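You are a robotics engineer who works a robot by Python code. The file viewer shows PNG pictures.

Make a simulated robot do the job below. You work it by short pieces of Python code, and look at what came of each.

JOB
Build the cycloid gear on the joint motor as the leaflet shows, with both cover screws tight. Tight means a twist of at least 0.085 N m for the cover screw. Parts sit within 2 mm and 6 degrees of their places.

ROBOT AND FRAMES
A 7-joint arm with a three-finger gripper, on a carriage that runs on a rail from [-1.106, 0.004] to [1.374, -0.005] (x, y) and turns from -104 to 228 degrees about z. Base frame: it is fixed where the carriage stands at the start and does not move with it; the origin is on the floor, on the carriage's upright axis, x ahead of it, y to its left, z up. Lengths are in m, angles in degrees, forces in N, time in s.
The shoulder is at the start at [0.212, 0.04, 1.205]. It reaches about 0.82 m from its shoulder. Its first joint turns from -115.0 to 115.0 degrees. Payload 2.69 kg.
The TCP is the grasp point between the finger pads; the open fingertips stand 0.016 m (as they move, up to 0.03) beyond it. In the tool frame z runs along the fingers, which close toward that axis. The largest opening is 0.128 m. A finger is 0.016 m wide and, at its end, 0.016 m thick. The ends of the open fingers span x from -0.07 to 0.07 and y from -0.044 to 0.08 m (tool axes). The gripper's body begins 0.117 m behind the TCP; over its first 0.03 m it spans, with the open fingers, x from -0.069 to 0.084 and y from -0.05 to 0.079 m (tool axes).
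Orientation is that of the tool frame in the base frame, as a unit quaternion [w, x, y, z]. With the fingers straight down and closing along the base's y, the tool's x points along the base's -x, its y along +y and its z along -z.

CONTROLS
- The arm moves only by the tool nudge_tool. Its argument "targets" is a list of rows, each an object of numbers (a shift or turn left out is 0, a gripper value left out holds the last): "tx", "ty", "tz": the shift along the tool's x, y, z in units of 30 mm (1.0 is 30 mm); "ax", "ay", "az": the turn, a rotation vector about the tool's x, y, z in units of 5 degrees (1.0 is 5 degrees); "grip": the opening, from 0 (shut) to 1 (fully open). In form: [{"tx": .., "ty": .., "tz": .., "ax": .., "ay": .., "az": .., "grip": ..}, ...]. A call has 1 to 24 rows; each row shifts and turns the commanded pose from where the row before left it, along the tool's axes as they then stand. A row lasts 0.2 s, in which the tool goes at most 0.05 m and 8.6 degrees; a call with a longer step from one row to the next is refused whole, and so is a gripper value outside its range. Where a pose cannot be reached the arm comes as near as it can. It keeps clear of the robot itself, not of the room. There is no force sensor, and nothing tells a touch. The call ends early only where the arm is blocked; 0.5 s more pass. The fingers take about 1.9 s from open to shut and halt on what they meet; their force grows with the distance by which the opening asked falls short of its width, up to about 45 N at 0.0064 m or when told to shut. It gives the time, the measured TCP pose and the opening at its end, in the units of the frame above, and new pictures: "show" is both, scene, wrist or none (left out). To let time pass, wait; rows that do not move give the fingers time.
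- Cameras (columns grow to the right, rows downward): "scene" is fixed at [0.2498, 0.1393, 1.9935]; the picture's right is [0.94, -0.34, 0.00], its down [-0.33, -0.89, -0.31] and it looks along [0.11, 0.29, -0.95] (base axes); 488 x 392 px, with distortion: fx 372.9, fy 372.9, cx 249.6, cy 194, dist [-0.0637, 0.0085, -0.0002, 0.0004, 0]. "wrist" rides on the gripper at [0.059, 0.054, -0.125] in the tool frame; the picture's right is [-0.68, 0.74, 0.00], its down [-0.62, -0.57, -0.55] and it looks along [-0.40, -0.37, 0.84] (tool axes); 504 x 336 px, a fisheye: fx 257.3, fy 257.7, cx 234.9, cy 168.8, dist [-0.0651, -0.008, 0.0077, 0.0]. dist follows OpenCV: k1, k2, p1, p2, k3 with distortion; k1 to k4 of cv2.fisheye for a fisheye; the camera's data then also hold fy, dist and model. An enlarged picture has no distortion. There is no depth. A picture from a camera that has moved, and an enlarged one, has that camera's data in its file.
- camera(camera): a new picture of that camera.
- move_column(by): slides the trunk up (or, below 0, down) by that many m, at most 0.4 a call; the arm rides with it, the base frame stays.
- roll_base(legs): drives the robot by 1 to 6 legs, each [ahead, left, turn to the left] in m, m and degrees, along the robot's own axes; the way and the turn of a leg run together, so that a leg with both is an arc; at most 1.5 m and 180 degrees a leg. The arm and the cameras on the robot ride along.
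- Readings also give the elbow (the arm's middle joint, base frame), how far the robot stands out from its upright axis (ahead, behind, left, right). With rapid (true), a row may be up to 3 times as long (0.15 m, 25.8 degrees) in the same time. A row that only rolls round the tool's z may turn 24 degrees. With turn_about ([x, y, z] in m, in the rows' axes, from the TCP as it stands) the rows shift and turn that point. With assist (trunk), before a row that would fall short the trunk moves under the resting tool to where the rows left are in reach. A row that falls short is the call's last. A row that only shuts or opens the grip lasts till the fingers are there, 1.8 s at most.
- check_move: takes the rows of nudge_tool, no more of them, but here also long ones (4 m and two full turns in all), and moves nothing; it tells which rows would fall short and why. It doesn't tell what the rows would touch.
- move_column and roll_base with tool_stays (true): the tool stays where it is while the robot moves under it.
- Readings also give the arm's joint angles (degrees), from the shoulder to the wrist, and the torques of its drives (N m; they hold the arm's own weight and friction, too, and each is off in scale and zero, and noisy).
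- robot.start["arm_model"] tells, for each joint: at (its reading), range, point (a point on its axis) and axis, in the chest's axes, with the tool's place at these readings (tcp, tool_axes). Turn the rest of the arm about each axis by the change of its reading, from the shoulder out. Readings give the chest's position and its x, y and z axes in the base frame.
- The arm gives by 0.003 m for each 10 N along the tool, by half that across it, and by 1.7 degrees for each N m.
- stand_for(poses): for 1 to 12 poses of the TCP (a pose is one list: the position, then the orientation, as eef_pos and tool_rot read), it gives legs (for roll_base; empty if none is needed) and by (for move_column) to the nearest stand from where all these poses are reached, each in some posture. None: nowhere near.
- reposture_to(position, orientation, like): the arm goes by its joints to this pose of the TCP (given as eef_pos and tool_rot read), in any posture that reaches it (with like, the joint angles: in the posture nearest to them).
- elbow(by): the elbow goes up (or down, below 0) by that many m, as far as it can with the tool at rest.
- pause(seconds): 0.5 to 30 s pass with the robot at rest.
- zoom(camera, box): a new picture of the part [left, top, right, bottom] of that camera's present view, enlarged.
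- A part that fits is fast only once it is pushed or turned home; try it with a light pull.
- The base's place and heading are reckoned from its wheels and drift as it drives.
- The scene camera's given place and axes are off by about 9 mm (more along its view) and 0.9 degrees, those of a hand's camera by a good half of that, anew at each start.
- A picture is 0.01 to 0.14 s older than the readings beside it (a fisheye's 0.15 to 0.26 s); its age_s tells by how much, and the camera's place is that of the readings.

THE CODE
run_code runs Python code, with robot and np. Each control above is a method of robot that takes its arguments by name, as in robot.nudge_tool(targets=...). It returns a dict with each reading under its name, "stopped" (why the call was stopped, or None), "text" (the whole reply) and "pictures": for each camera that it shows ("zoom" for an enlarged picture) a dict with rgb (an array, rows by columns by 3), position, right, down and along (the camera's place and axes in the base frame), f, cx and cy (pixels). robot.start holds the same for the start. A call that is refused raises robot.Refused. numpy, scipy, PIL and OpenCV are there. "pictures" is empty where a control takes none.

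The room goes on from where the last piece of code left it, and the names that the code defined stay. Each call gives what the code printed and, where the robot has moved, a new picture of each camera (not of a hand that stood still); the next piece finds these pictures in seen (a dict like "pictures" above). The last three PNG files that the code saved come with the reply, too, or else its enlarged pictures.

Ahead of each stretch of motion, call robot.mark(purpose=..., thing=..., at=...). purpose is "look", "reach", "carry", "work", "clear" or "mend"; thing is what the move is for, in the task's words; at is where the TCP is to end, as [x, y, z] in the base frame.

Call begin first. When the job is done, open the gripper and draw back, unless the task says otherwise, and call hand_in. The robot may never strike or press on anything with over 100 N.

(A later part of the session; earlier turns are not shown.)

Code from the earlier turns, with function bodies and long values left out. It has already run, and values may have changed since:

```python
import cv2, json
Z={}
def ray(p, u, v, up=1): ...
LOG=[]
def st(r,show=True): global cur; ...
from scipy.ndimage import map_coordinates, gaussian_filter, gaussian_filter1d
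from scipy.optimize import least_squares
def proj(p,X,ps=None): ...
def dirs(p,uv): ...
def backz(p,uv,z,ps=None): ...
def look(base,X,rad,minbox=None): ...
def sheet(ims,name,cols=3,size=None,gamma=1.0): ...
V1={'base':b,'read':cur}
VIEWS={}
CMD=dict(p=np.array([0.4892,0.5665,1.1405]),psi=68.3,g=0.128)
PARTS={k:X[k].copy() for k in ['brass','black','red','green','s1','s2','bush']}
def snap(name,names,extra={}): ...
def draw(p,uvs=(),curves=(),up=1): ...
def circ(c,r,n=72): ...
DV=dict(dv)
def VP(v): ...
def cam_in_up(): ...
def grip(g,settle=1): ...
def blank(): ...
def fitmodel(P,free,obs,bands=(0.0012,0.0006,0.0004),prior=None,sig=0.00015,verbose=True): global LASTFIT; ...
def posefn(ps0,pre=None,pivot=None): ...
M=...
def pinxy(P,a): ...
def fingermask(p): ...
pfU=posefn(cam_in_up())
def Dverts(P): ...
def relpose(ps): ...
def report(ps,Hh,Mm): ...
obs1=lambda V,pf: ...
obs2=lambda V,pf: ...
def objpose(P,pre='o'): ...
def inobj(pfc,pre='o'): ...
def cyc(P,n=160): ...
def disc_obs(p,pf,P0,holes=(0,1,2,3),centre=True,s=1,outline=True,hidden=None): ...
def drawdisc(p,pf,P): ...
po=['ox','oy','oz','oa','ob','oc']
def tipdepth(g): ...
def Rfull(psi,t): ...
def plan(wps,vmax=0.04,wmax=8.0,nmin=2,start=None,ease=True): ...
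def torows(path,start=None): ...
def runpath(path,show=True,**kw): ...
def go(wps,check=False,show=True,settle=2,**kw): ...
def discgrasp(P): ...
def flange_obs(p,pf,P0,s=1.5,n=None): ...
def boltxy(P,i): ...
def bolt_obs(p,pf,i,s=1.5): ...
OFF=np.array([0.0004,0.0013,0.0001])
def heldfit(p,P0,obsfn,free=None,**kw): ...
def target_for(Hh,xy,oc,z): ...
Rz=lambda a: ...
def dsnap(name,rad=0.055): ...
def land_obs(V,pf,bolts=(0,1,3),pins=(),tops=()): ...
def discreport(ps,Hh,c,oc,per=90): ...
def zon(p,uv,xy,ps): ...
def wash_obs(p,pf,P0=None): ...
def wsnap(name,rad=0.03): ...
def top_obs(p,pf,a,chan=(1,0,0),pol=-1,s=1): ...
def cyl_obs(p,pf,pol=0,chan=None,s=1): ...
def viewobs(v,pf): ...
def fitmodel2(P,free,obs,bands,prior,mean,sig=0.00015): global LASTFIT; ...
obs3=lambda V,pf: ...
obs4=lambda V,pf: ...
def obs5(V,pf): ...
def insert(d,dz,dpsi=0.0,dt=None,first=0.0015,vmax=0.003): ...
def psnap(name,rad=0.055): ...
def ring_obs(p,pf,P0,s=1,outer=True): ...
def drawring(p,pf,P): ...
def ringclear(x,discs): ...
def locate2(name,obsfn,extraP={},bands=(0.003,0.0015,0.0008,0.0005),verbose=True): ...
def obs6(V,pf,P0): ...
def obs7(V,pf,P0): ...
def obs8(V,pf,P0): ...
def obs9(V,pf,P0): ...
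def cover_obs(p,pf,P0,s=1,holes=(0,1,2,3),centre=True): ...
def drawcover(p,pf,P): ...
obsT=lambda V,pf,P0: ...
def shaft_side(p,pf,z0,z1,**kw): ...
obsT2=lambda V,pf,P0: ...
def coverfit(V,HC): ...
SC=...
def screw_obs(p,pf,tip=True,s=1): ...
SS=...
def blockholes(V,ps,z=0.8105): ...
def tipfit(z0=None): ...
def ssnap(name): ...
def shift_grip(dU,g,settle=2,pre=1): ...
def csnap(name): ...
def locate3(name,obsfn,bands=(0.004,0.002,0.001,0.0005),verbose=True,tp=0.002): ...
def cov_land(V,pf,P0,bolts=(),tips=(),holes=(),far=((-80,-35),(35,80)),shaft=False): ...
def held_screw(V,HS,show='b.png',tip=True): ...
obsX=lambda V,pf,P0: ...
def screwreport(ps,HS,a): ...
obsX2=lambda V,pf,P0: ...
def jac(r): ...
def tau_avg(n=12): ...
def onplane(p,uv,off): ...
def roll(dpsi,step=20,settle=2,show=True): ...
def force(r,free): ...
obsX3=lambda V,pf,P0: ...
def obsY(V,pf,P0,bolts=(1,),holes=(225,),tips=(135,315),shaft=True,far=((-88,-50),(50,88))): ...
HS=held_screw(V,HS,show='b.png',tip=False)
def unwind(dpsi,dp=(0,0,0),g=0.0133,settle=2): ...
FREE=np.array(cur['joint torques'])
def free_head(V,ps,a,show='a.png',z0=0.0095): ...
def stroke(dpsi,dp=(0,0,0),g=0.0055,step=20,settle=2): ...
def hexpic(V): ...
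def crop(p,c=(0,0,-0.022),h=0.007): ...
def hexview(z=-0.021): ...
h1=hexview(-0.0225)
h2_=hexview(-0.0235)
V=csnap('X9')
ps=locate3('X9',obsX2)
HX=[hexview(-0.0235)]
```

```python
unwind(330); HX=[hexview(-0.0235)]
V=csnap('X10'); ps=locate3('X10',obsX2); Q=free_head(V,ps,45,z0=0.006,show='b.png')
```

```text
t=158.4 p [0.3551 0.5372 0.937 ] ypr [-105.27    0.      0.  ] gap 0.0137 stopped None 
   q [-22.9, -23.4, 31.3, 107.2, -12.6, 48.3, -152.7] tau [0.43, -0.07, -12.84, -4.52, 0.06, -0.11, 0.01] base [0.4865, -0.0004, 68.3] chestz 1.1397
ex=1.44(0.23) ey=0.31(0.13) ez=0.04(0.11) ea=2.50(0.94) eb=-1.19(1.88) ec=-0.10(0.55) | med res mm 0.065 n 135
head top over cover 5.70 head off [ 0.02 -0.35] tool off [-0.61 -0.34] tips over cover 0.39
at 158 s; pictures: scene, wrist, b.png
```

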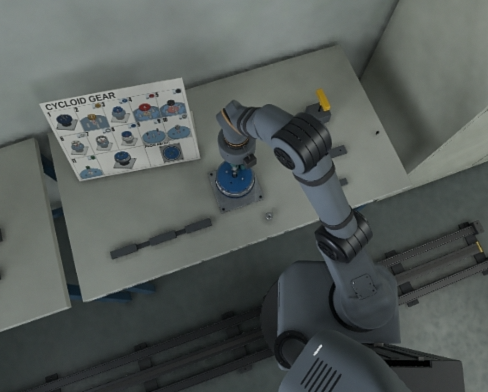

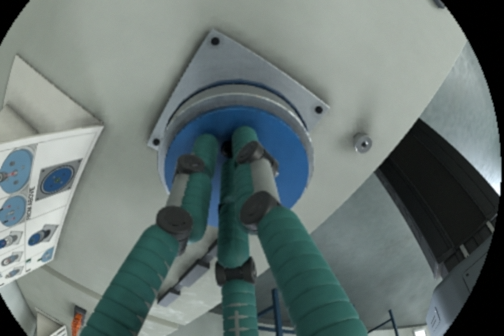

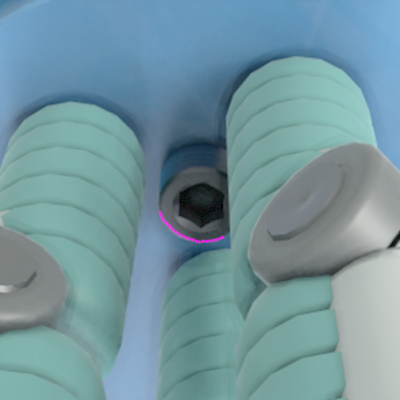

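```python
stroke(-80,dp=np.array([0.0004,0.0002,0.0003]),step=14); force(cur,FREE); HX.append(hexview(-0.0228))
sheet(HX,'a.png',gamma=0.45,cols=4)
```

```text
t=161.4 p [0.3571 0.5383 0.9368] ypr [174.73   0.12   0.11] gap 0.0091 stopped None 
   q [-34.7, -6.5, 30.0, 109.7, -12.3, 47.0, -77.6] tau [0.27, -0.34, -13.62, -5.28, 0.06, 0.03, -0.05] base [0.4865, -0.0004, 68.3] chestz 1.1417
F [-0.5  0.7  1. ] tau7 -0.05
at 161 s; pictures: scene, wrist, a.png
```

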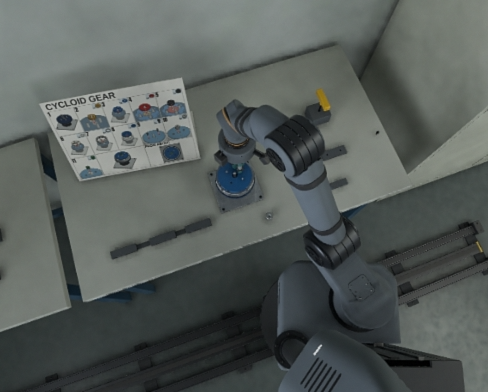

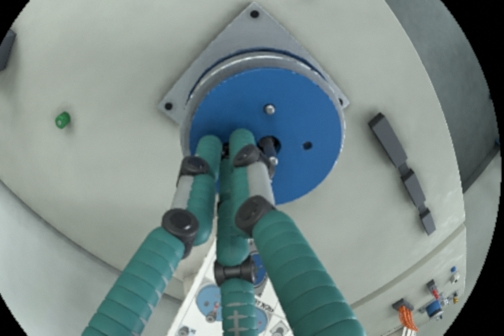

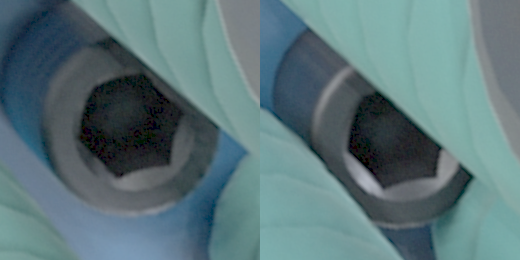

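```python
stroke(-80,step=14); force(cur,FREE); HX.append(hexview(-0.0228))
sheet(HX,'a.png',gamma=0.45,cols=4)
```

```text
t=163.3 p [0.357  0.5384 0.9367] ypr [95.11  0.32  0.01] gap 0.0091 stopped None 
   q [-44.2, 7.4, 30.1, 109.4, -12.1, 47.4, -2.5] tau [-0.12, -0.22, -13.87, -5.37, -0.09, -0.09, 0.04] base [0.4865, -0.0004, 68.3] chestz 1.1417
F [-0.8  0.8  1.5] tau7 0.04
at 163 s; pictures: scene, wrist, a.png
```

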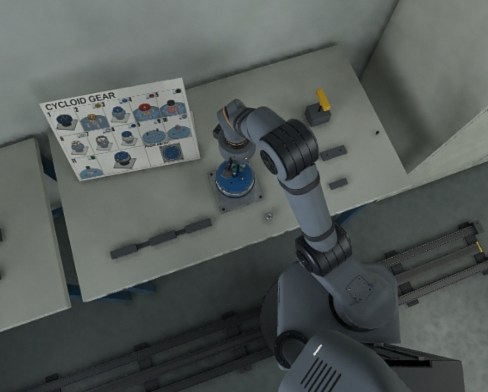

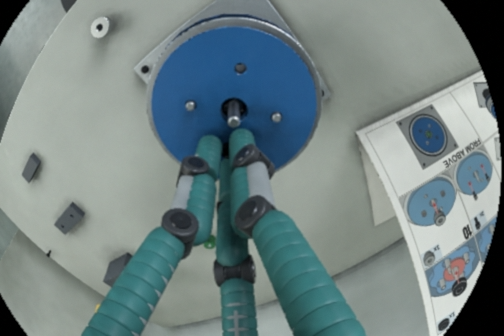

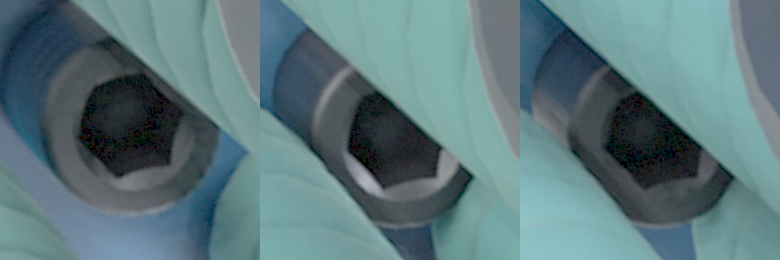

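```python
stroke(-80,step=14); force(cur,FREE); HX.append(hexview(-0.0228))
sheet(HX[-3:],'a.png',gamma=0.45,cols=4)
```

```text
t=165.2 p [0.357  0.5383 0.9371] ypr [14.82  0.1   0.13] gap 0.0088 stopped None 
   q [-54.7, 22.3, 30.9, 107.8, -12.4, 47.8, 73.3] tau [-0.21, -0.32, -14.49, -5.39, -0.05, -0.28, -0.04] base [0.4865, -0.0004, 68.3] chestz 1.1417
F [-0.9  0.7  3.1] tau7 -0.04
at 165 s; pictures: scene, wrist, a.png
```

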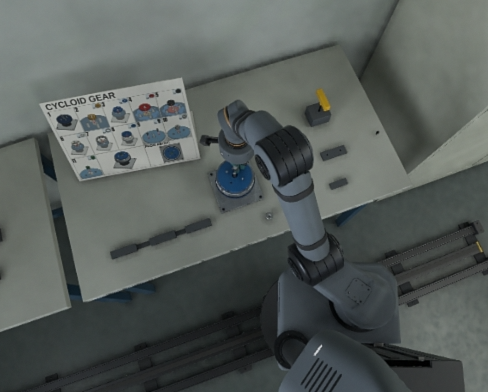

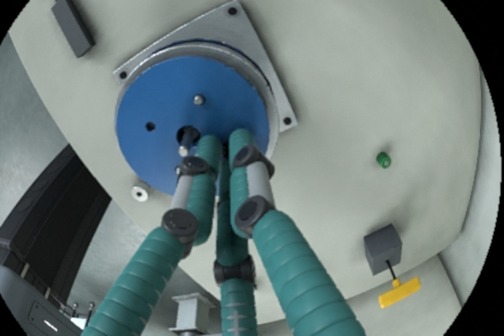

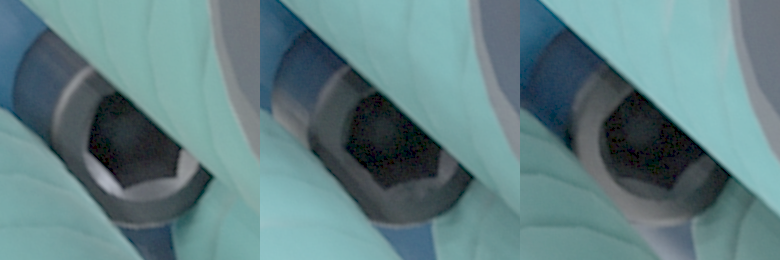

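```python
allT=np.array([l['joint torques'][6] for l in LOG]); print('baseline',allT[:-12].mean(),allT[:-12].std())
def taus(n=4):
    T_=[]
    for i in range(n): r=st(robot.pause(seconds=0.5),False); T_.append(r['joint torques'])
    T_=np.array(T_); print('tau7',T_[:,6],'mean',T_[:,6].mean(),'gap',r['finger_gap']); return T_
T_=taus(3)
V=csnap('X11'); ps=locate3('X11',lambda V,pf,P0:obsY(V,pf,P0,bolts=(0,2,3),holes=(225,),tips=(135,),shaft=False))
HS=held_screw(V,dict(HS,zt=-0.0228,x=0.0,y=0.0),show='a.png',tip=False); tp_,RU=relpose(ps); print('head top over cover',1000*(tp_[2]+HS['zt']-SC['oz']-0.0003),'tips over cover',1000*(tp_[2]-0.0278-SC['oz']-0.0003))
```

```text
baseline -0.009275362318840581 0.040551232243458746
tau7 [-0.03 -0.04 -0.06] mean -0.043333333333333335 gap 0.0092
ex=-0.16(0.08) ey=0.11(0.06) ez=0.61(0.07) ea=4.39(0.39) eb=-0.97(0.59) ec=1.67(0.36) | med res mm 0.046 n 190
x=0.09(0.24) y=0.07(0.19) zt=-22.95(0.45) | med res mm 0.130 n 20
head top over cover 6.242897133242853 tips over cover 1.393888430402746
at 167 s; pictures: scene, wrist, a.png
```

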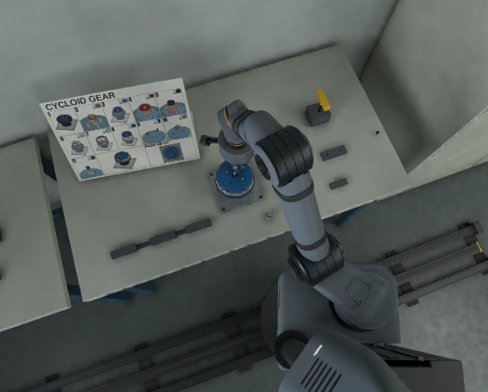

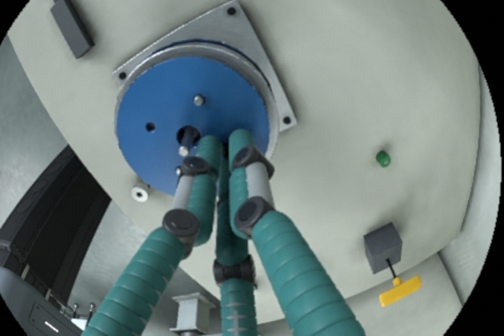

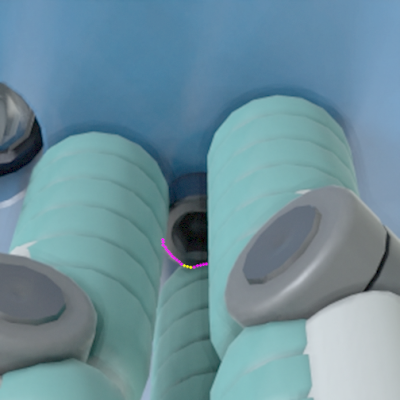

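```python
HX=[hexview(-0.0228)]
stroke(-40,g=0.0,step=10,settle=0); force(cur,FREE); T_=taus(2); HX.append(hexview(-0.0228))
sheet(HX,'a.png',gamma=0.45,cols=4)
```

```text
t=173.7 p [0.3564 0.5375 0.9386] ypr [-25.18  -0.25  -0.06] gap 0.0096 stopped None 
   q [-59.6, 29.0, 32.1, 105.3, -13.1, 49.8, 110.9] tau [0.54, -0.48, -11.97, -4.34, -0.03, 0.03, 0.07] base [0.4865, -0.0004, 68.3] chestz 1.1418
F [-0.2  0.8 -3.6] tau7 0.07
tau7 [0.06 0.06] mean 0.06 gap 0.0096
at 175 s; pictures: scene, wrist, a.png
```

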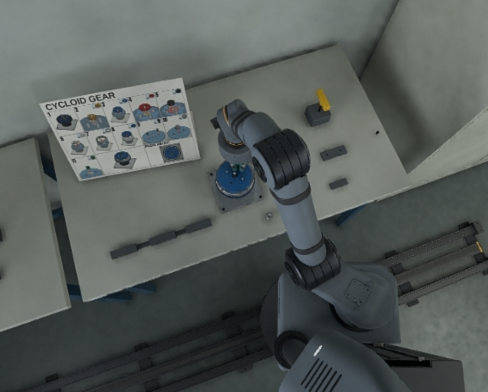

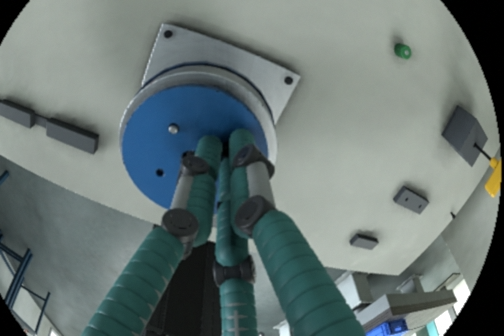

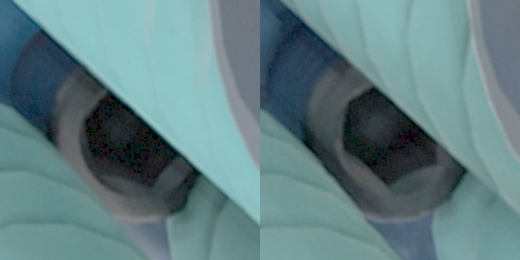

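```python
Sb=VIEWS['S']['base']
for uv in [(362,78),(385,125),(407,171)]:
    o_,d_=ray(Sb,*uv); print(o_+d_*(0-o_[2])/d_[2])
PARTS['s2']=np.array([0.873,0.533,0.81]); hov=np.array([0.873,0.534,0.862])-OFF
w=[(CMD['p']+[0,0,0.04],CMD['psi']+5,None),((0.55,0.535,0.985),30,0.024),((0.78,0.53,0.97),85,None),(hov+[-0.01,0,0.05],108,None),(hov,115,None)]
go(w,check=True,wmax=8.4); blank()
```

```text
[1.4032 1.2239 0.    ]
[1.3891 0.8744 0.    ]
[1.3759 0.5621 0.    ]
19 every row is in reach
at 175 s; pictures: scene, wrist, a.png
```

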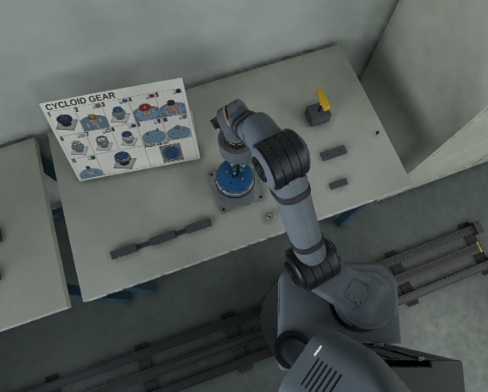

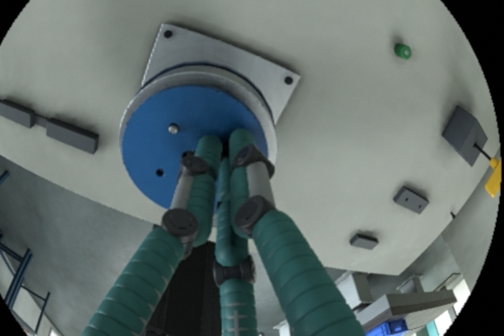

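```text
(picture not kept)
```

```python
robot.mark(purpose='clear',thing='cover screw',at=[0.356,0.538,0.98])
grip(0.0135,settle=0)
robot.mark(purpose='reach',thing='second cover screw',at=[0.873,0.534,0.84])
w[0]=(CMD['p']+[0,0,0.04],CMD['psi']+5,None)
go(w,wmax=8.4,settle=3)
V=snap('Y',['s2']); DV['Y']=np.zeros(6); psY=VP('Y'); p=V['pics']['s2']
sheet([p['rgb']],'a.png',gamma=0.6)
```

```text
t=175.4 p [0.3559 0.5375 0.937 ] ypr [-25.18  -0.27  -0.17] gap 0.0137 stopped None 
   q [-59.6, 29.1, 32.2, 105.4, -13.1, 49.7, 110.9] tau [-0.12, -0.08, -13.35, -4.94, -0.08, -0.08, 0.0] base [0.4865, -0.0004, 68.3] chestz 1.1416
t=179.9 p [0.8727 0.5292 0.8605] ypr [114.91   0.12   0.19] gap 0.0238 stopped None 
   q [7.7, 10.9, 54.5, 79.9, -14.1, 53.4, -79.3] tau [0.22, -0.23, -16.96, -4.66, 0.0, -0.04, -0.01] base [0.4865, -0.0004, 68.3] chestz 1.1414
   cmd [0.8726 0.5327 0.8619] 115.0 err mm [ 0.1 -3.5 -1.4] rows 22
at 180 s; pictures: scene, wrist, a.png
```

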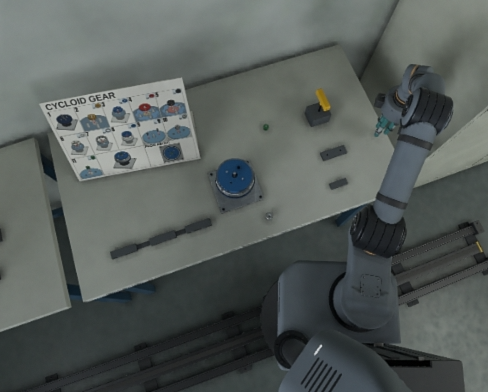

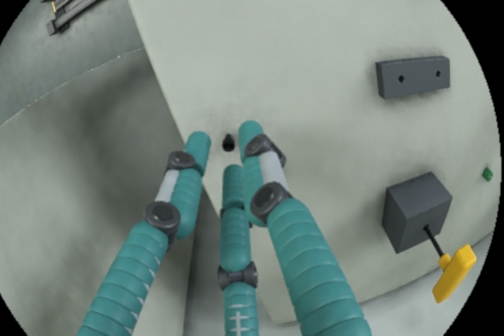

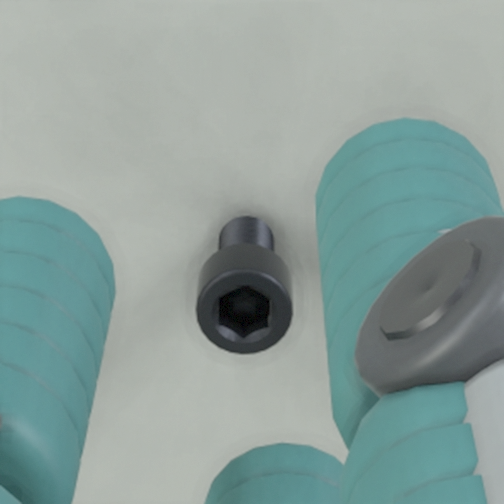

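```python
V['pics']['key']=look(V['base'],[0.697,0.669,0.905],0.05); V['pics']['keysh']=look(V['base'],[0.697,0.669,0.87],0.022)
top=backz(p,np.array([[244,310]]),0.8185,psY)[0]
Q=fitmodel(dict(SS,x=top[0],y=top[1],zt=0.8185),['x','y','zt'],screw_obs(p,posefn(psY)),bands=(0.001,0.0005),prior=dict(zt=0.0015))
tp_,RU=relpose(psY); dlt=np.array([Q['x'],Q['y'],Q['zt']+0.0227])-tp_; print(dlt)
go([(CMD['p']+[dlt[0],dlt[1]-0.0007,-0.010],None,0.018),(CMD['p']+dlt+[0,-0.0007,0],None,None)],vmax=0.007)
V=ssnap('Y2'); HS=dict(SS,x=0.0,y=0.0,zt=-0.0224)
HS=fitmodel(HS,['x','y','zt'],screw_obs(V['pics']['held'],pfU),bands=(0.003,0.0015,0.0008,0.0005),prior=dict(zt=0.001))
sheet([draw(V['pics']['held'],curves=[proj(V['pics']['held'],circ([HS['x'],HS['y'],z],r_),cam_in_up()) for z,r_ in ((HS['zt'],HS['r']),(HS['zt']-HS['L'],HS['rs']))]),VIEWS['Y']['pics']['key']['rgb'],VIEWS['Y']['pics']['keysh']['rgb']],'a.png',gamma=0.6,size=420)
```

```text
x=874.91(0.10) y=535.12(0.26) zt=818.20(0.51) | med res mm 0.023 n 80
[ 0.0017  0.0064 -0.0201]
t=181.4 p [0.873  0.5365 0.8424] ypr [114.91   0.12   0.19] gap 0.0183 stopped None 
   q [7.6, 10.5, 58.0, 77.5, -13.7, 52.1, -78.4] tau [0.21, -0.29, -16.72, -4.96, -0.06, 0.04, -0.08] base [0.4865, -0.0004, 68.3] chestz 1.1414
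   cmd [0.8743 0.5384 0.8418] 115.0 err mm [-1.3 -1.9  0.6] rows 7
x=-0.49(0.21) y=-0.93(0.22) zt=-23.88(0.53) | med res mm 0.032 n 77
at 181 s; pictures: scene, wrist, a.png
```

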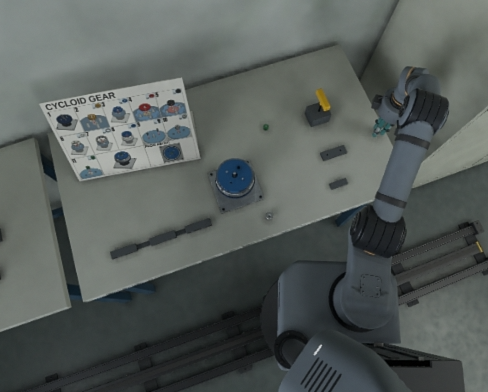

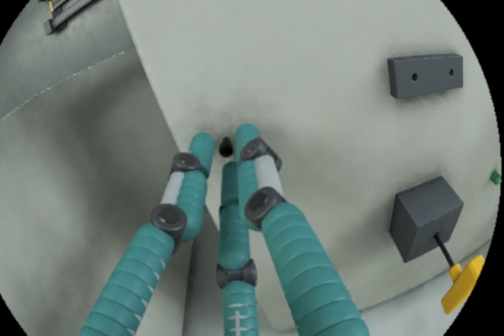

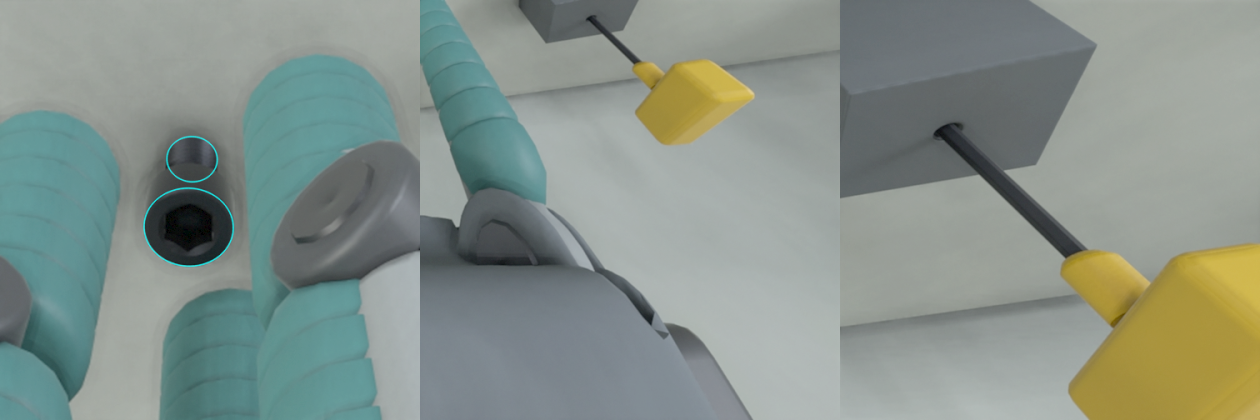

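```python
shift_grip([-0.0005,-0.0008,-0.0018],0.0055)
V=ssnap('Y3'); HS=held_screw(V,dict(SS,x=0.0,y=0.0,x2=0.0,y2=0.0,zt=-0.0215),show='b.png')
assert 0.0085<cur['finger_gap']<0.0105 and np.hypot(HS['x2'],HS['y2'])<0.001
hole=np.r_[pinxy(M,225),0]
robot.mark(purpose='carry',thing='second cover screw',at=[float(hole[0]),float(hole[1]),0.938])
w=[(CMD['p']+[-0.002,-0.002,0.04],120,None),((0.80,0.525,0.95),140,None),((0.58,0.51,0.985),190,None),((0.36,0.50,0.985),242,None),(hole+[-0.0015,-0.0017,0.966],255,None)]
go(w,wmax=8.4)
V=csnap('Z1'); sheet([V['pics']['cov']['rgb'],V['pics']['held']['rgb']],'a.png',gamma=0.7)
```

```text
t=183.0 p [0.8735 0.5359 0.8412] ypr [114.91   0.12   0.19] gap 0.0095 stopped None 
   q [7.7, 10.5, 58.2, 77.2, -13.7, 52.2, -78.5] tau [0.03, -0.37, -17.09, -4.92, -0.04, -0.01, -0.01] base [0.4865, -0.0004, 68.3] chestz 1.1414
x=0.10(0.22) y=0.06(0.18) zt=-21.30(0.42) x2=0.19(0.15) y2=-0.10(0.16) | med res mm 0.012 n 46
t=187.4 p [0.3146 0.4968 0.9655] ypr [-105.21   -0.16    0.02] gap 0.0095 stopped None 
   q [-27.0, -26.7, 24.5, 111.4, -13.4, 51.4, -146.5] tau [-0.05, 0.35, -12.03, -5.0, -0.11, 0.02, -0.03] base [0.4865, -0.0004, 68.3] chestz 1.1415
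   cmd [0.3161 0.4986 0.966 ] 255.0 err mm [-1.5 -1.8 -0.5] rows 21
at 187 s; pictures: scene, wrist, b.png, a.png
```

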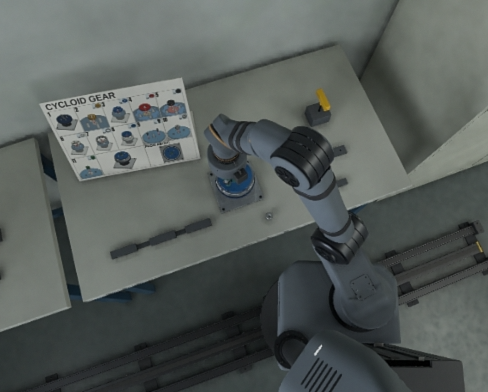

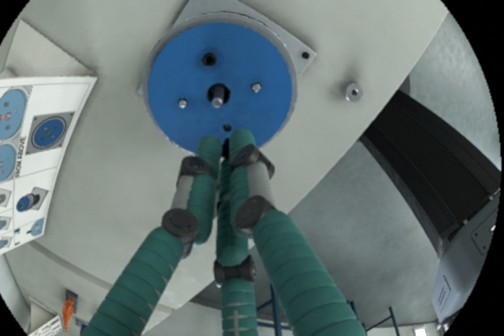

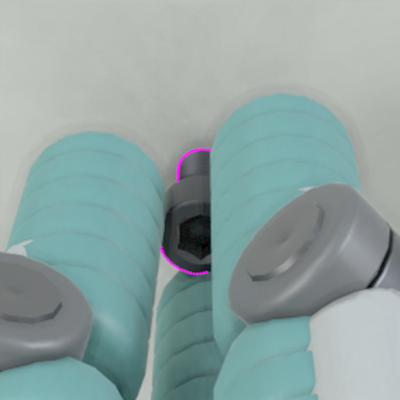

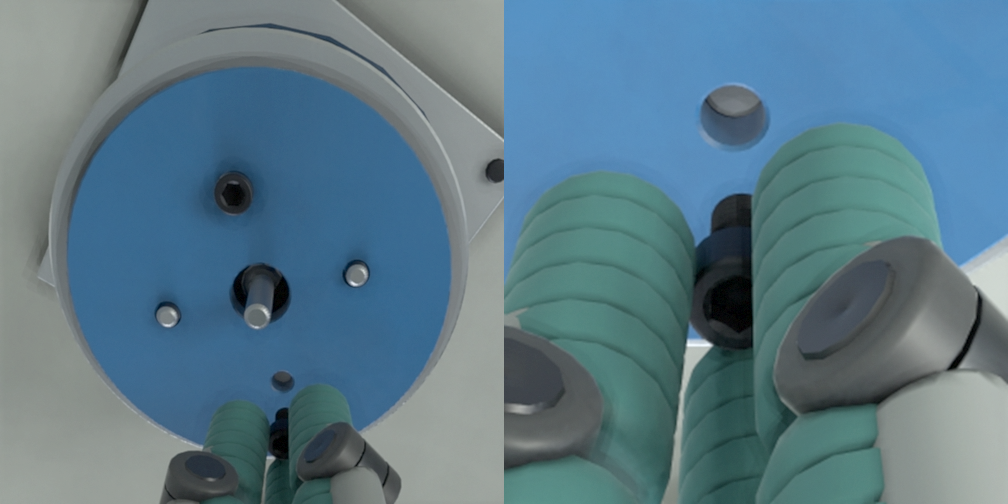

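```python
obsZ=lambda V,pf,P0:obsY(V,pf,P0,bolts=(1,),holes=(225,),far=((-110,-40),(40,110)))
ps=locate3('Z1',obsZ); HS=held_screw(V,HS,show=None); d,hz=screwreport(ps,HS,225)
go([(CMD['p']+d*0.8+[0,0,-0.008],None,None),(CMD['p']+d*0.8+[0,0,-(hz-0.003)],None,None)],vmax=0.008)
V=csnap('Z2')
obsZ2=lambda V,pf,P0:obsY(V,pf,P0,bolts=(1,),holes=(),far=((-110,-40),(40,110)))
ps=locate3('Z2',obsZ2); HS=held_screw(V,HS,show=None); d,hz=screwreport(ps,HS,225)
p=V['pics']['hs']; sheet([draw(p,curves=[proj(p,circ([*pinxy(M,225),SC['oz']+0.0003],0.004),ps)],up=1)],'a.png',gamma=0.6,size=400)
```

```text
ex=1.44(0.11) ey=-0.56(0.06) ez=-0.57(0.11) ea=-1.93(0.91) eb=3.04(1.17) ec=4.35(1.21) | med res mm 0.059 n 171
x=0.10(0.09) y=0.06(0.09) zt=-21.38(0.19) x2=0.19(0.08) y2=-0.12(0.09) | med res mm 0.015 n 46
tool [0.3165 0.4983 0.9641] [-105.0156   -0.2902   -0.1972] need mm [1.48 2.3 ] tip over cover 17.72
t=188.4 p [0.3166 0.4993 0.9503] ypr [-105.27   -0.16    0.02] gap 0.0092 stopped None 
   q [-26.6, -26.8, 26.4, 112.2, -12.5, 48.2, -145.8] tau [0.16, -0.4, -12.21, -4.14, -0.02, -0.11, -0.01] base [0.4865, -0.0004, 68.3] chestz 1.1415
   cmd [0.3173 0.5005 0.9513] 255.0 err mm [-0.7 -1.2 -1. ] rows 5
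ex=0.94(0.10) ey=-0.19(0.06) ez=0.40(0.11) ea=-1.66(0.89) eb=-0.61(1.15) ec=4.78(1.22) | med res mm 0.059 n 157
x=0.10(0.09) y=0.06(0.09) zt=-21.39(0.19) x2=0.19(0.08) y2=-0.10(0.09) | med res mm 0.023 n 46
tool [0.3179 0.5007 0.951 ] [-105.1411   -0.2598   -0.1107] need mm [-0.04 -0.12] tip over cover 4.62
at 188 s; pictures: scene, wrist, a.png
```

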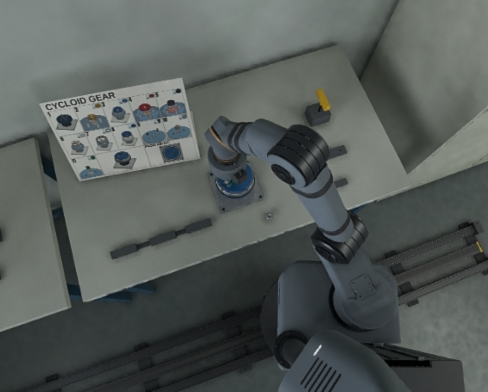

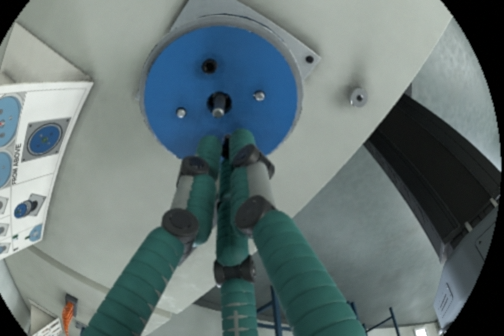

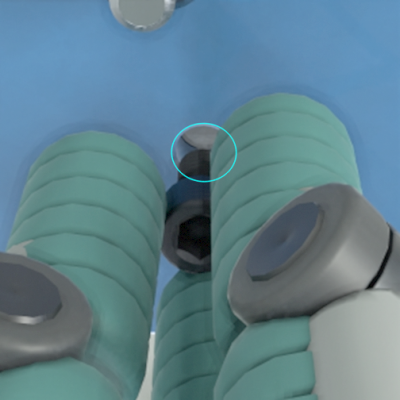

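```python
FREE=np.mean([l['joint torques'] for l in LOG[-2:]],0)
go([(CMD['p']+[0,-0.0001,-(hz+0.0078)],None,None)],vmax=0.003); force(cur,FREE)
V=csnap('Z3'); ps=locate3('Z3',obsZ2); HS=held_screw(V,HS,show='a.png',tip=False); d,hz=screwreport(ps,HS,225)
```

```text
t=190.1 p [0.3176 0.5006 0.9404] ypr [-105.27   -0.16    0.02] gap 0.0095 stopped None 
   q [-26.5, -26.9, 28.0, 112.6, -11.9, 46.0, -145.1] tau [-0.71, -0.54, -11.28, -4.49, 0.2, -0.39, -0.05] base [0.4865, -0.0004, 68.3] chestz 1.1396
   cmd [0.3173 0.5004 0.9389] 255.0 err mm [0.3 0.2 1.5] rows 8
F [-1.9  0.3 -3.4] tau7 -0.05
ex=2.08(0.09) ey=-0.51(0.05) ez=0.13(0.10) ea=-1.60(0.89) eb=1.58(1.18) ec=3.86(1.22) | med res mm 0.065 n 155
x=0.15(0.11) y=0.11(0.11) zt=-21.47(0.25) | med res mm 0.050 n 20
tool [0.3184 0.501  0.9406] [-105.1858   -0.3203   -0.0935] need mm [-0.56 -0.31] tip over cover -5.94
at 190 s; pictures: scene, wrist, a.png
```

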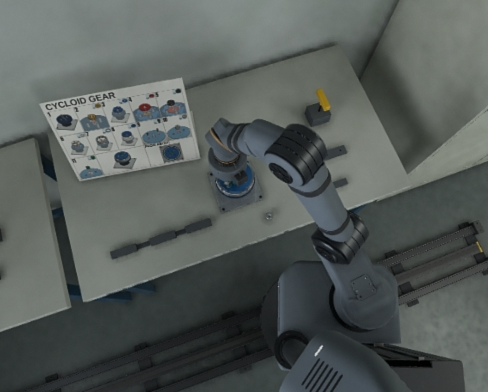

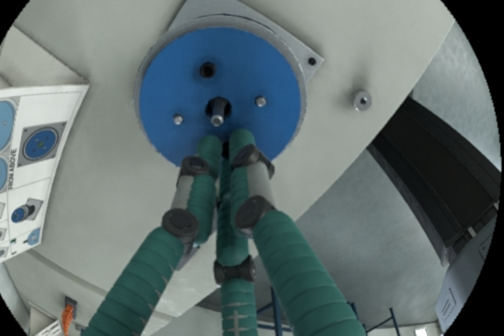

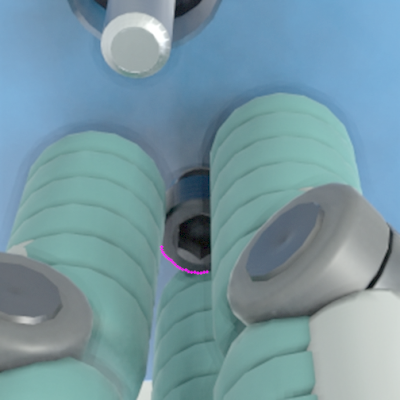

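```python
robot.mark(purpose='work',thing='second cover screw',at=[float(hole[0]),float(hole[1]),0.937])
stroke(-330,dp=np.array([0.0001,0,-0.0008]),settle=0); force(cur,FREE)
unwind(330,dp=np.array([0.0002,0,0.0003]))
FREE=np.array(cur['joint torques'])
V=csnap('Z4'); ps=locate3('Z4',obsZ2); Q=free_head(V,ps,225,z0=0.009)
```

```text
t=194.3 p [0.3156 0.4999 0.9404] ypr [-75.05  -0.07  -0.09] gap 0.0095 stopped None 
   q [-71.5, 38.2, 29.8, 109.2, -12.2, 47.7, 164.1] tau [-1.16, -0.57, -10.96, -4.77, 0.24, -0.21, -0.01] base [0.4865, -0.0004, 68.3] chestz 1.1395
F [-2.6  1.2 -4.1] tau7 -0.01
t=198.6 p [0.3149 0.4995 0.938 ] ypr [-105.11   -0.09   -0.07] gap 0.0137 stopped None 
   q [-26.9, -26.3, 28.1, 112.9, -11.7, 45.4, -145.3] tau [-0.42, -0.09, -12.39, -4.13, 0.01, -0.07, 0.01] base [0.4865, -0.0004, 68.3] chestz 1.1392
ex=1.22(0.08) ey=-0.11(0.05) ez=-1.77(0.10) ea=-1.60(0.84) eb=0.94(1.10) ec=6.45(1.19) | med res mm 0.052 n 155
head top over cover 8.25 head off [ 0.03 -0.16] tool off [0.62 1.51] tips over cover 1.16
at 199 s; pictures: scene, wrist, a.png
```

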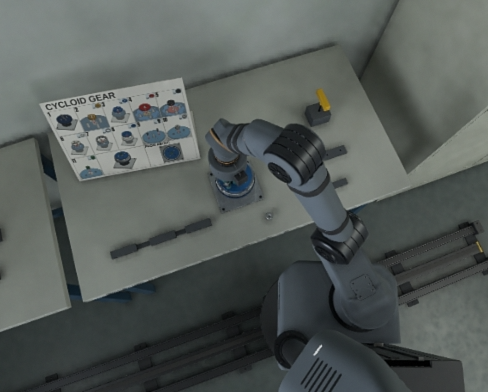

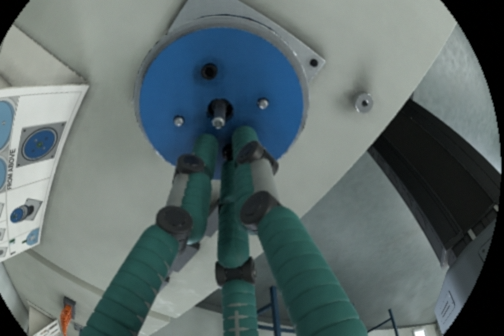

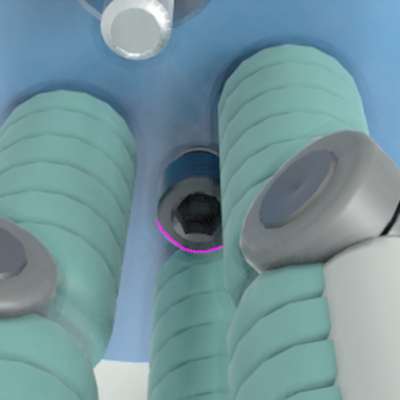

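```python
HX=[hexview(-0.021)]
for i in range(3):
    stroke(-330,dp=np.array([-0.0002,-0.0005,0.0]) if i==0 else np.zeros(3),settle=0)
    unwind(330); HX.append(hexview(-0.022-0.0008*i))
    V=csnap('Z5'); ps=locate3('Z5',obsZ2,verbose=False); Q=free_head(V,ps,225,z0=0.0078-0.0009*i,show='b.png')
sheet(HX,'a.png',gamma=0.45,cols=4)
```

```text
t=203.4 p [0.317  0.4995 0.9364] ypr [-75.62  -0.48  -0.06] gap 0.0091 stopped None 
   q [-69.8, 35.8, 29.9, 109.8, -12.3, 47.5, 165.4] tau [0.01, -0.1, -15.35, -7.23, -0.04, -0.72, -0.04] base [0.4865, -0.0004, 68.3] chestz 1.1394
t=207.5 p [0.3166 0.4992 0.9387] ypr [-105.11   -0.32    0.04] gap 0.0137 stopped None 
   q [-27.7, -25.1, 28.0, 113.2, -11.5, 45.2, -145.8] tau [0.01, -0.2, -12.57, -4.32, 0.03, -0.12, 0.01] base [0.4865, -0.0004, 68.3] chestz 1.1397
head top over cover 7.22 head off [ 0.02 -0.24] tool off [0.45 0.66] tips over cover 1.69
t=212.7 p [0.3172 0.4996 0.9368] ypr [-74.98   0.02  -0.16] gap 0.0092 stopped None 
   q [-71.1, 37.6, 29.8, 109.9, -12.1, 47.0, 164.4] tau [0.24, -0.5, -15.29, -5.52, -0.07, -0.2, -0.01] base [0.4865, -0.0004, 68.3] chestz 1.1392
t=217.7 p [0.3156 0.501  0.9367] ypr [-105.11    0.02    0.16] gap 0.0136 stopped None 
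   q [-26.3, -27.3, 28.5, 112.4, -12.1, 45.7, -144.8] tau [0.14, -0.52, -12.07, -4.18, 0.01, -0.12, 0.02] base [0.4865, -0.0004, 68.3] chestz 1.1396
head top over cover 6.37 head off [ 0.03 -0.16] tool off [0.32 1.37] tips over cover 2.11
t=222.4 p [0.3161 0.4986 0.9367] ypr [-75.46  -0.16  -0.02] gap 0.0093 stopped None 
   q [-69.9, 35.8, 29.6, 110.3, -12.2, 46.8, 165.5] tau [-0.9, -0.6, -15.11, -6.77, 0.23, -0.4, 0.04] base [0.4865, -0.0004, 68.3] chestz 1.1391
t=226.5 p [0.3161 0.5004 0.938 ] ypr [-104.86    0.05   -0.25] gap 0.0139 stopped None 
   q [-25.5, -28.3, 28.3, 112.9, -11.6, 44.9, -144.7] tau [0.02, 0.17, -12.64, -4.31, 0.04, -0.08, -0.01] base [0.4865, -0.0004, 68.3] chestz 1.1419
head top over cover 5.40 head off [ 0.02 -0.21] tool off [-0.11  0.79] tips over cover 1.35
at 227 s; pictures: scene, wrist, b.png, a.png
```

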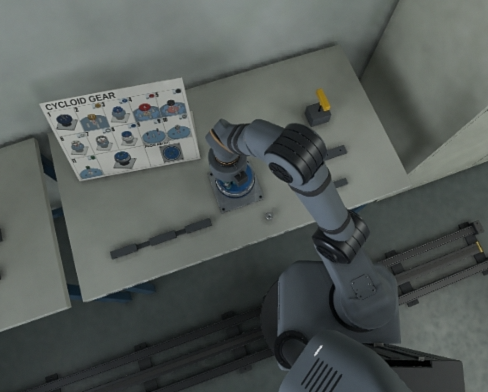

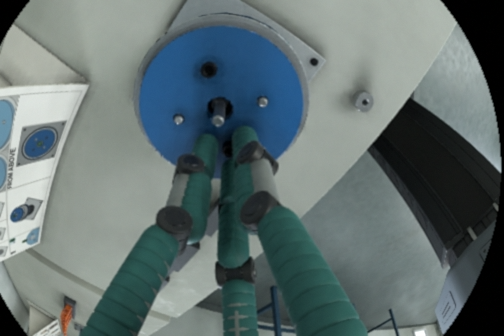

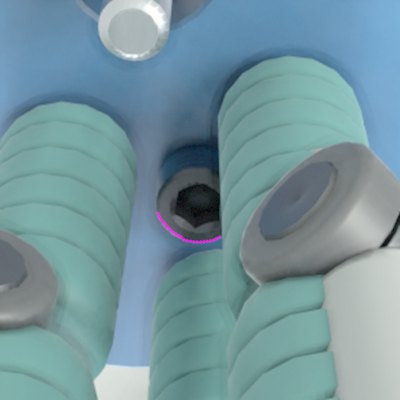

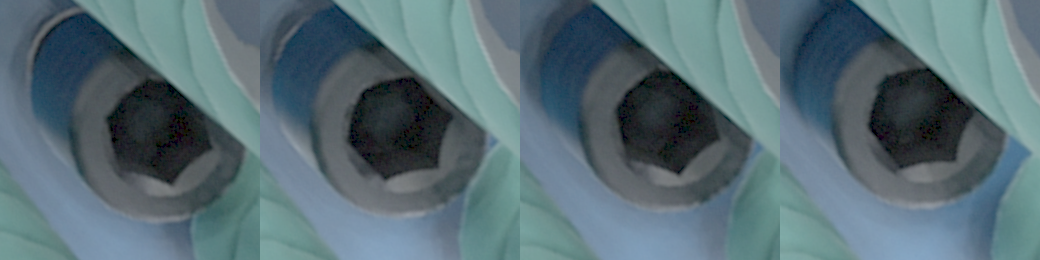

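```python
HX=[HX[-1]]
stroke(-170,dp=np.array([0.0001,-0.0002,-0.0002]),step=16); HX.append(hexview(-0.0228))
sheet(HX,'a.png',gamma=0.45,cols=4)
```

```text
t=230.2 p [0.3172 0.5001 0.9389] ypr [85.06  0.25  0.07] gap 0.0089 stopped None 
   q [-47.8, 4.2, 26.5, 116.0, -11.3, 43.8, 15.4] tau [-0.86, -0.68, -12.16, -5.04, 0.4, -0.31, 0.02] base [0.4865, -0.0004, 68.3] chestz 1.1399
at 230 s; pictures: scene, wrist, a.png
```

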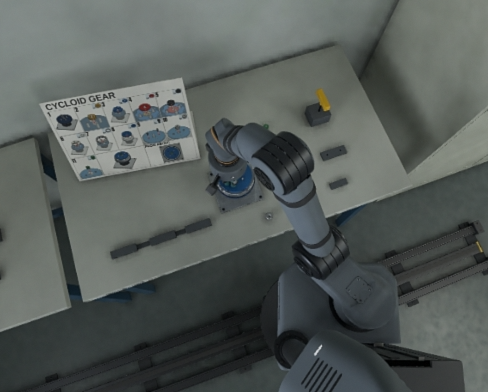

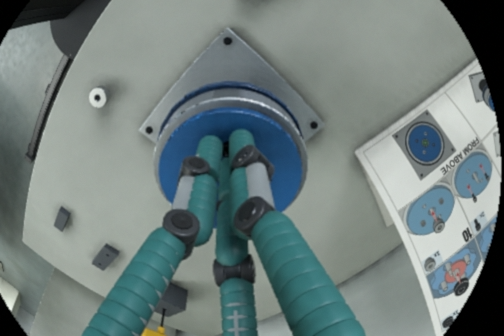

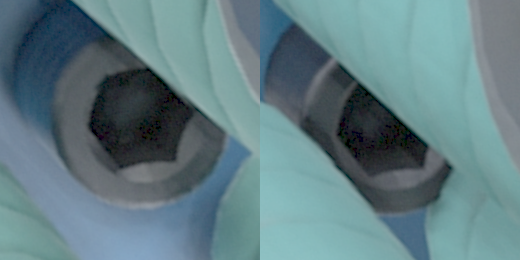

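```python
stroke(-35,step=12); HX.append(hexview(-0.0235))
sheet(HX,'a.png',gamma=0.45,cols=4)
```

```text
t=231.5 p [0.3171 0.5002 0.9389] ypr [50.41  0.25 -0.26] gap 0.0096 stopped None 
   q [-52.4, 10.9, 26.8, 115.2, -11.6, 44.6, 47.7] tau [0.18, -0.01, -11.97, -4.7, 0.3, -0.06, 0.08] base [0.4865, -0.0004, 68.3] chestz 1.1399
at 232 s; pictures: scene, wrist, a.png
```

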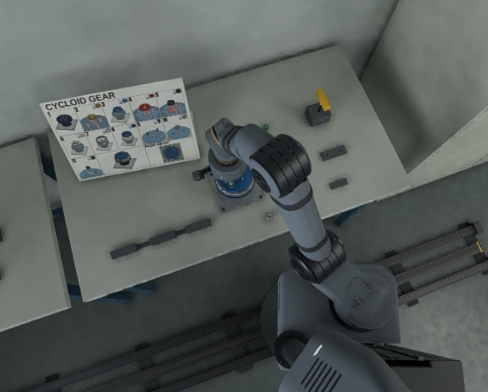

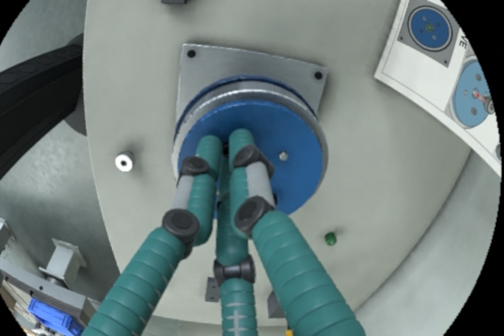

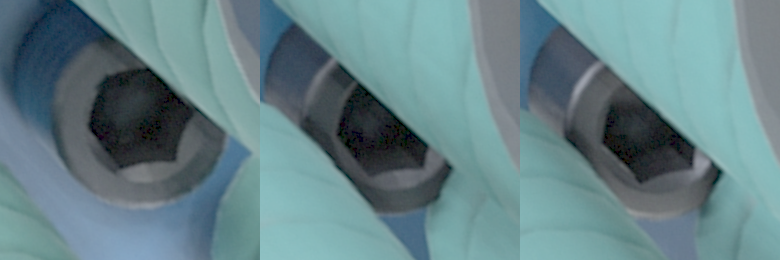

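```python
robot.mark(purpose='clear',thing='second cover screw',at=[0.317,0.5,0.99])
grip(0.0135,settle=0)
robot.mark(purpose='reach',thing='hex key',at=[0.692,0.669,0.94])
KEY=np.array([0.6975,0.6695,0.931]); hov=KEY+[-0.0055,0,0.048]
w=[(CMD['p']+[0,0,0.045],48,None),((0.45,0.56,1.01),42,0.04),((0.64,0.645,1.01),33,0.056),(hov,30,None)]
go(w,check=True); go(w,settle=3)
V=snap('K1',[],extra={'key':(KEY-[0,0,0.012],0.048),'keysh':(KEY-[0,0,0.065],0.025)}); DV['K1']=np.zeros(6)
sheet([V['pics']['key']['rgb'],V['pics']['keysh']['rgb']],'a.png',gamma=0.6)
```

```text
t=232.2 p [0.3171 0.5002 0.9389] ypr [50.05  0.25 -0.26] gap 0.0128 stopped None 
   q [-52.4, 11.0, 26.9, 115.2, -11.5, 44.6, 48.1] tau [-0.21, 0.07, -12.18, -4.11, 0.01, -0.12, -0.02] base [0.4865, -0.0004, 68.3] chestz 1.1399
13 every row is in reach
t=235.5 p [0.6916 0.6694 0.9801] ypr [30.13  0.25 -0.05] gap 0.0562 stopped None 
   q [-11.7, 8.7, 54.2, 49.3, -27.1, 91.5, 13.8] tau [-0.38, 0.05, -17.62, -5.94, 0.1, -0.12, 0.04] base [0.4865, -0.0004, 68.3] chestz 1.1399
   cmd [0.692  0.6695 0.979 ] 30.0 err mm [-0.4 -0.1  1.1] rows 16
at 235 s; pictures: scene, wrist, a.png
```

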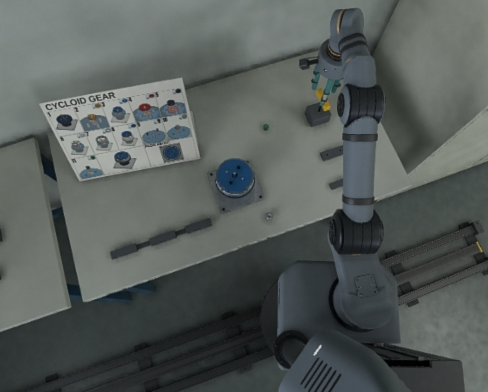

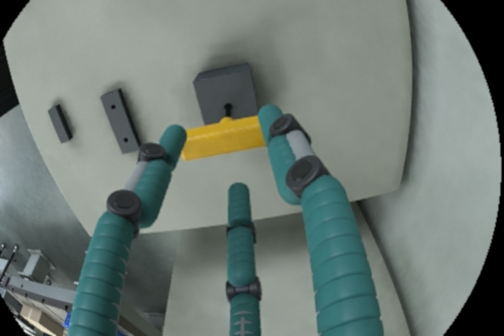

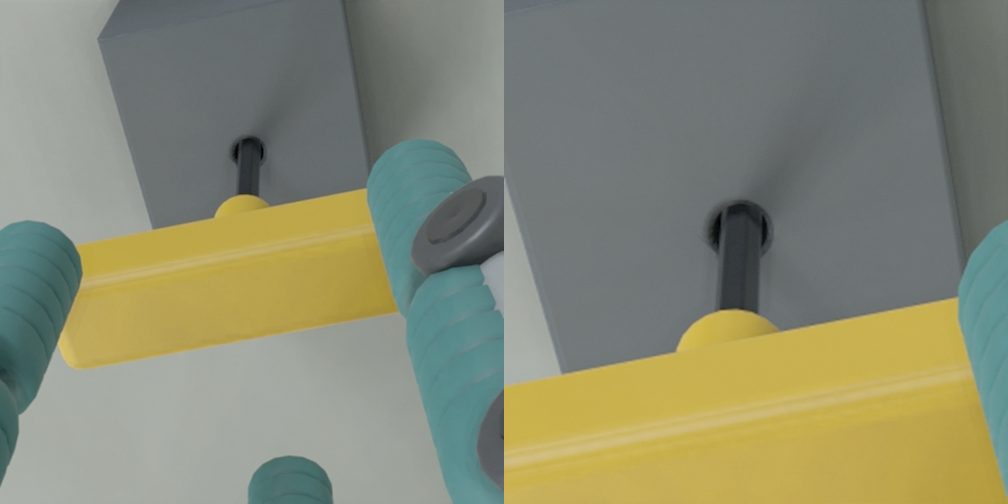

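```python
def yellow_contour(p,n=120):
    im=p['rgb'].astype(float); y=gaussian_filter((im[...,0]-im[...,2])/(im.sum(2)/3+20),0.7)
    hi=np.percentile(y[y>0.35],50); m=(y>0.42*hi).astype(np.uint8)
    cs,_=cv2.findContours(m,cv2.RETR_EXTERNAL,cv2.CHAIN_APPROX_NONE); c=np.vstack([k[:,0] for k in cs if len(k)>60]).astype(float)
    gy,gx=np.gradient(gaussian_filter(y,1.0)); N=np.stack([map_coordinates(gx,c.T[::-1],order=1),map_coordinates(gy,c.T[::-1],order=1)],1); N/=np.linalg.norm(N,axis=1)[:,None]+1e-9
    s=np.linspace(-3,3,25); d_=im[...,0]-im[...,2]; pr=map_coordinates(gaussian_filter(d_,0.7),[(c[:,1,None]+s*N[:,1,None]),(c[:,0,None]+s*N[:,0,None])],order=1)
    g=np.maximum(np.gradient(pr,axis=1),0)**2; c=c+((g*s).sum(1)/(g.sum(1)+1e-9))[:,None]*N
    H,Wd=m.shape; ok=(c[:,0]>5)&(c[:,0]<Wd-6)&(c[:,1]>5)&(c[:,1]<H-6)
    if p['cam']=='wrist':
        fm=cv2.dilate(fingermask(p).astype(np.uint8),np.ones((7,7),np.uint8))>0; ok&=~fm[np.clip(c[:,1].astype(int),0,H-1),np.clip(c[:,0].astype(int),0,Wd-1)]
    c=c[ok]; return c[np.linspace(0,len(c)-1,min(n,len(c))).astype(int)]
def key_sdf(Q,P):
    q=np.abs(Q-[0,0,-P['H']/2])-np.array([P['W']/2,P['Lk']/2,P['H']/2])+P['f']
    d1=np.linalg.norm(np.maximum(q,0),axis=-1)+np.minimum(q.max(-1),0)-P['f']
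    a=np.hypot(Q[...,0],Q[...,1])-P['rn']+P['fn']; b_=np.maximum(-P['Hn']+P['fn']-Q[...,2],Q[...,2]+0.01)
    d2=np.hypot(np.maximum(a,0),np.maximum(b_,0))+np.minimum(np.maximum(a,b_),0)-P['fn']
    return np.minimum(d1,d2)
def key_res(p,pso,uv,P):
    o,R=pso; d=dirs(p,uv)@R.T; d/=np.linalg.norm(d,axis=1)[:,None]; t0=(np.array([0,0,-0.015])-o)@d.T
    t=t0[:,None]+np.linspace(-0.05,0.05,101); D=key_sdf(o+t[...,None]*d[:,None],P); tb=t[np.arange(len(t)),D.argmin(1)]
    t=tb[:,None]+np.linspace(-0.001,0.001,21); return key_sdf(o+t[...,None]*d[:,None],P).min(1)
KP=dict(ox=0.6975,oy=0.6695,oz=0.931,oa=0.0,ob=0.0,oc=0.0,W=0.018,Lk=0.075,H=0.02,f=0.003,rn=0.007,Hn=0.034,fn=0.002)
kv=[(VIEWS['K1']['pics']['key'],VP('K1'),None,1),(Z['key'],VP('S'),'s',2),(VIEWS['V1']['pics']['key'] if 'key' in VIEWS['V1']['pics'] else V1['key'],VP('V1'),'v',2),(VIEWS['Y']['pics']['key'],psY,'y',1.5)]
KC=[yellow_contour(k[0]) for k in kv]
free=po+['W','Lk','H','f','rn','Hn']+[a+b_ for a in 'svy' for b_ in 'xyz']; P0=dict(KP,**{a+b_:0.0 for a in 'svy' for b_ in 'xyz'})
def f(x):
    P=dict(P0); P.update(zip(free,x)); r=[]
    for (p,ps_,pre,sg),uv in zip(kv,KC):
        if pre: ps_=(ps_[0]+[P[pre+'x'],P[pre+'y'],P[pre+'z']],ps_[1])
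        r.append(key_res(p,inobj(posefn(ps_))(P),uv,P)/(0.0002*sg))
    r.append([P[a+b_]/0.0015 for a in 'svy' for b_ in 'xyz']); r.append([P['oa']/0.03,P['ob']/0.03]); return np.concatenate(r)
s=least_squares(f,[P0[k] for k in free],loss='soft_l1',x_scale=0.001); P=dict(P0); P.update(zip(free,map(float,s.x)))
print({k:round(1000*P[k],2) for k in free},np.median(abs(s.fun))); KP.update({k:P[k] for k in KP})
tp_,RU=relpose(VP('K1')); print(tp_)
sheet([draw(k[0],[c]) for k,c in zip(kv,KC)],'a.png',cols=4,size=320)
```

```text
{'ox': 694.99, 'oy': 667.92, 'oz': 939.27, 'oa': -3.0, 'ob': 0.94, 'oc': -5.57, 'W': 16.88, 'Lk': 73.26, 'H': 19.9, 'f': -24.01, 'rn': 6.64, 'Hn': 36.34, 'sx': 288.98, 'sy': 360.97, 'sz': -660.35, 'vx': -0.01, 'vy': 0.91, 'vz': 5.89, 'yx': -4.45, 'yy': 1.98, 'yz': 7.34} 0.24709161804692403
[0.6922 0.6699 0.9806]
at 235 s; pictures: a.png
```

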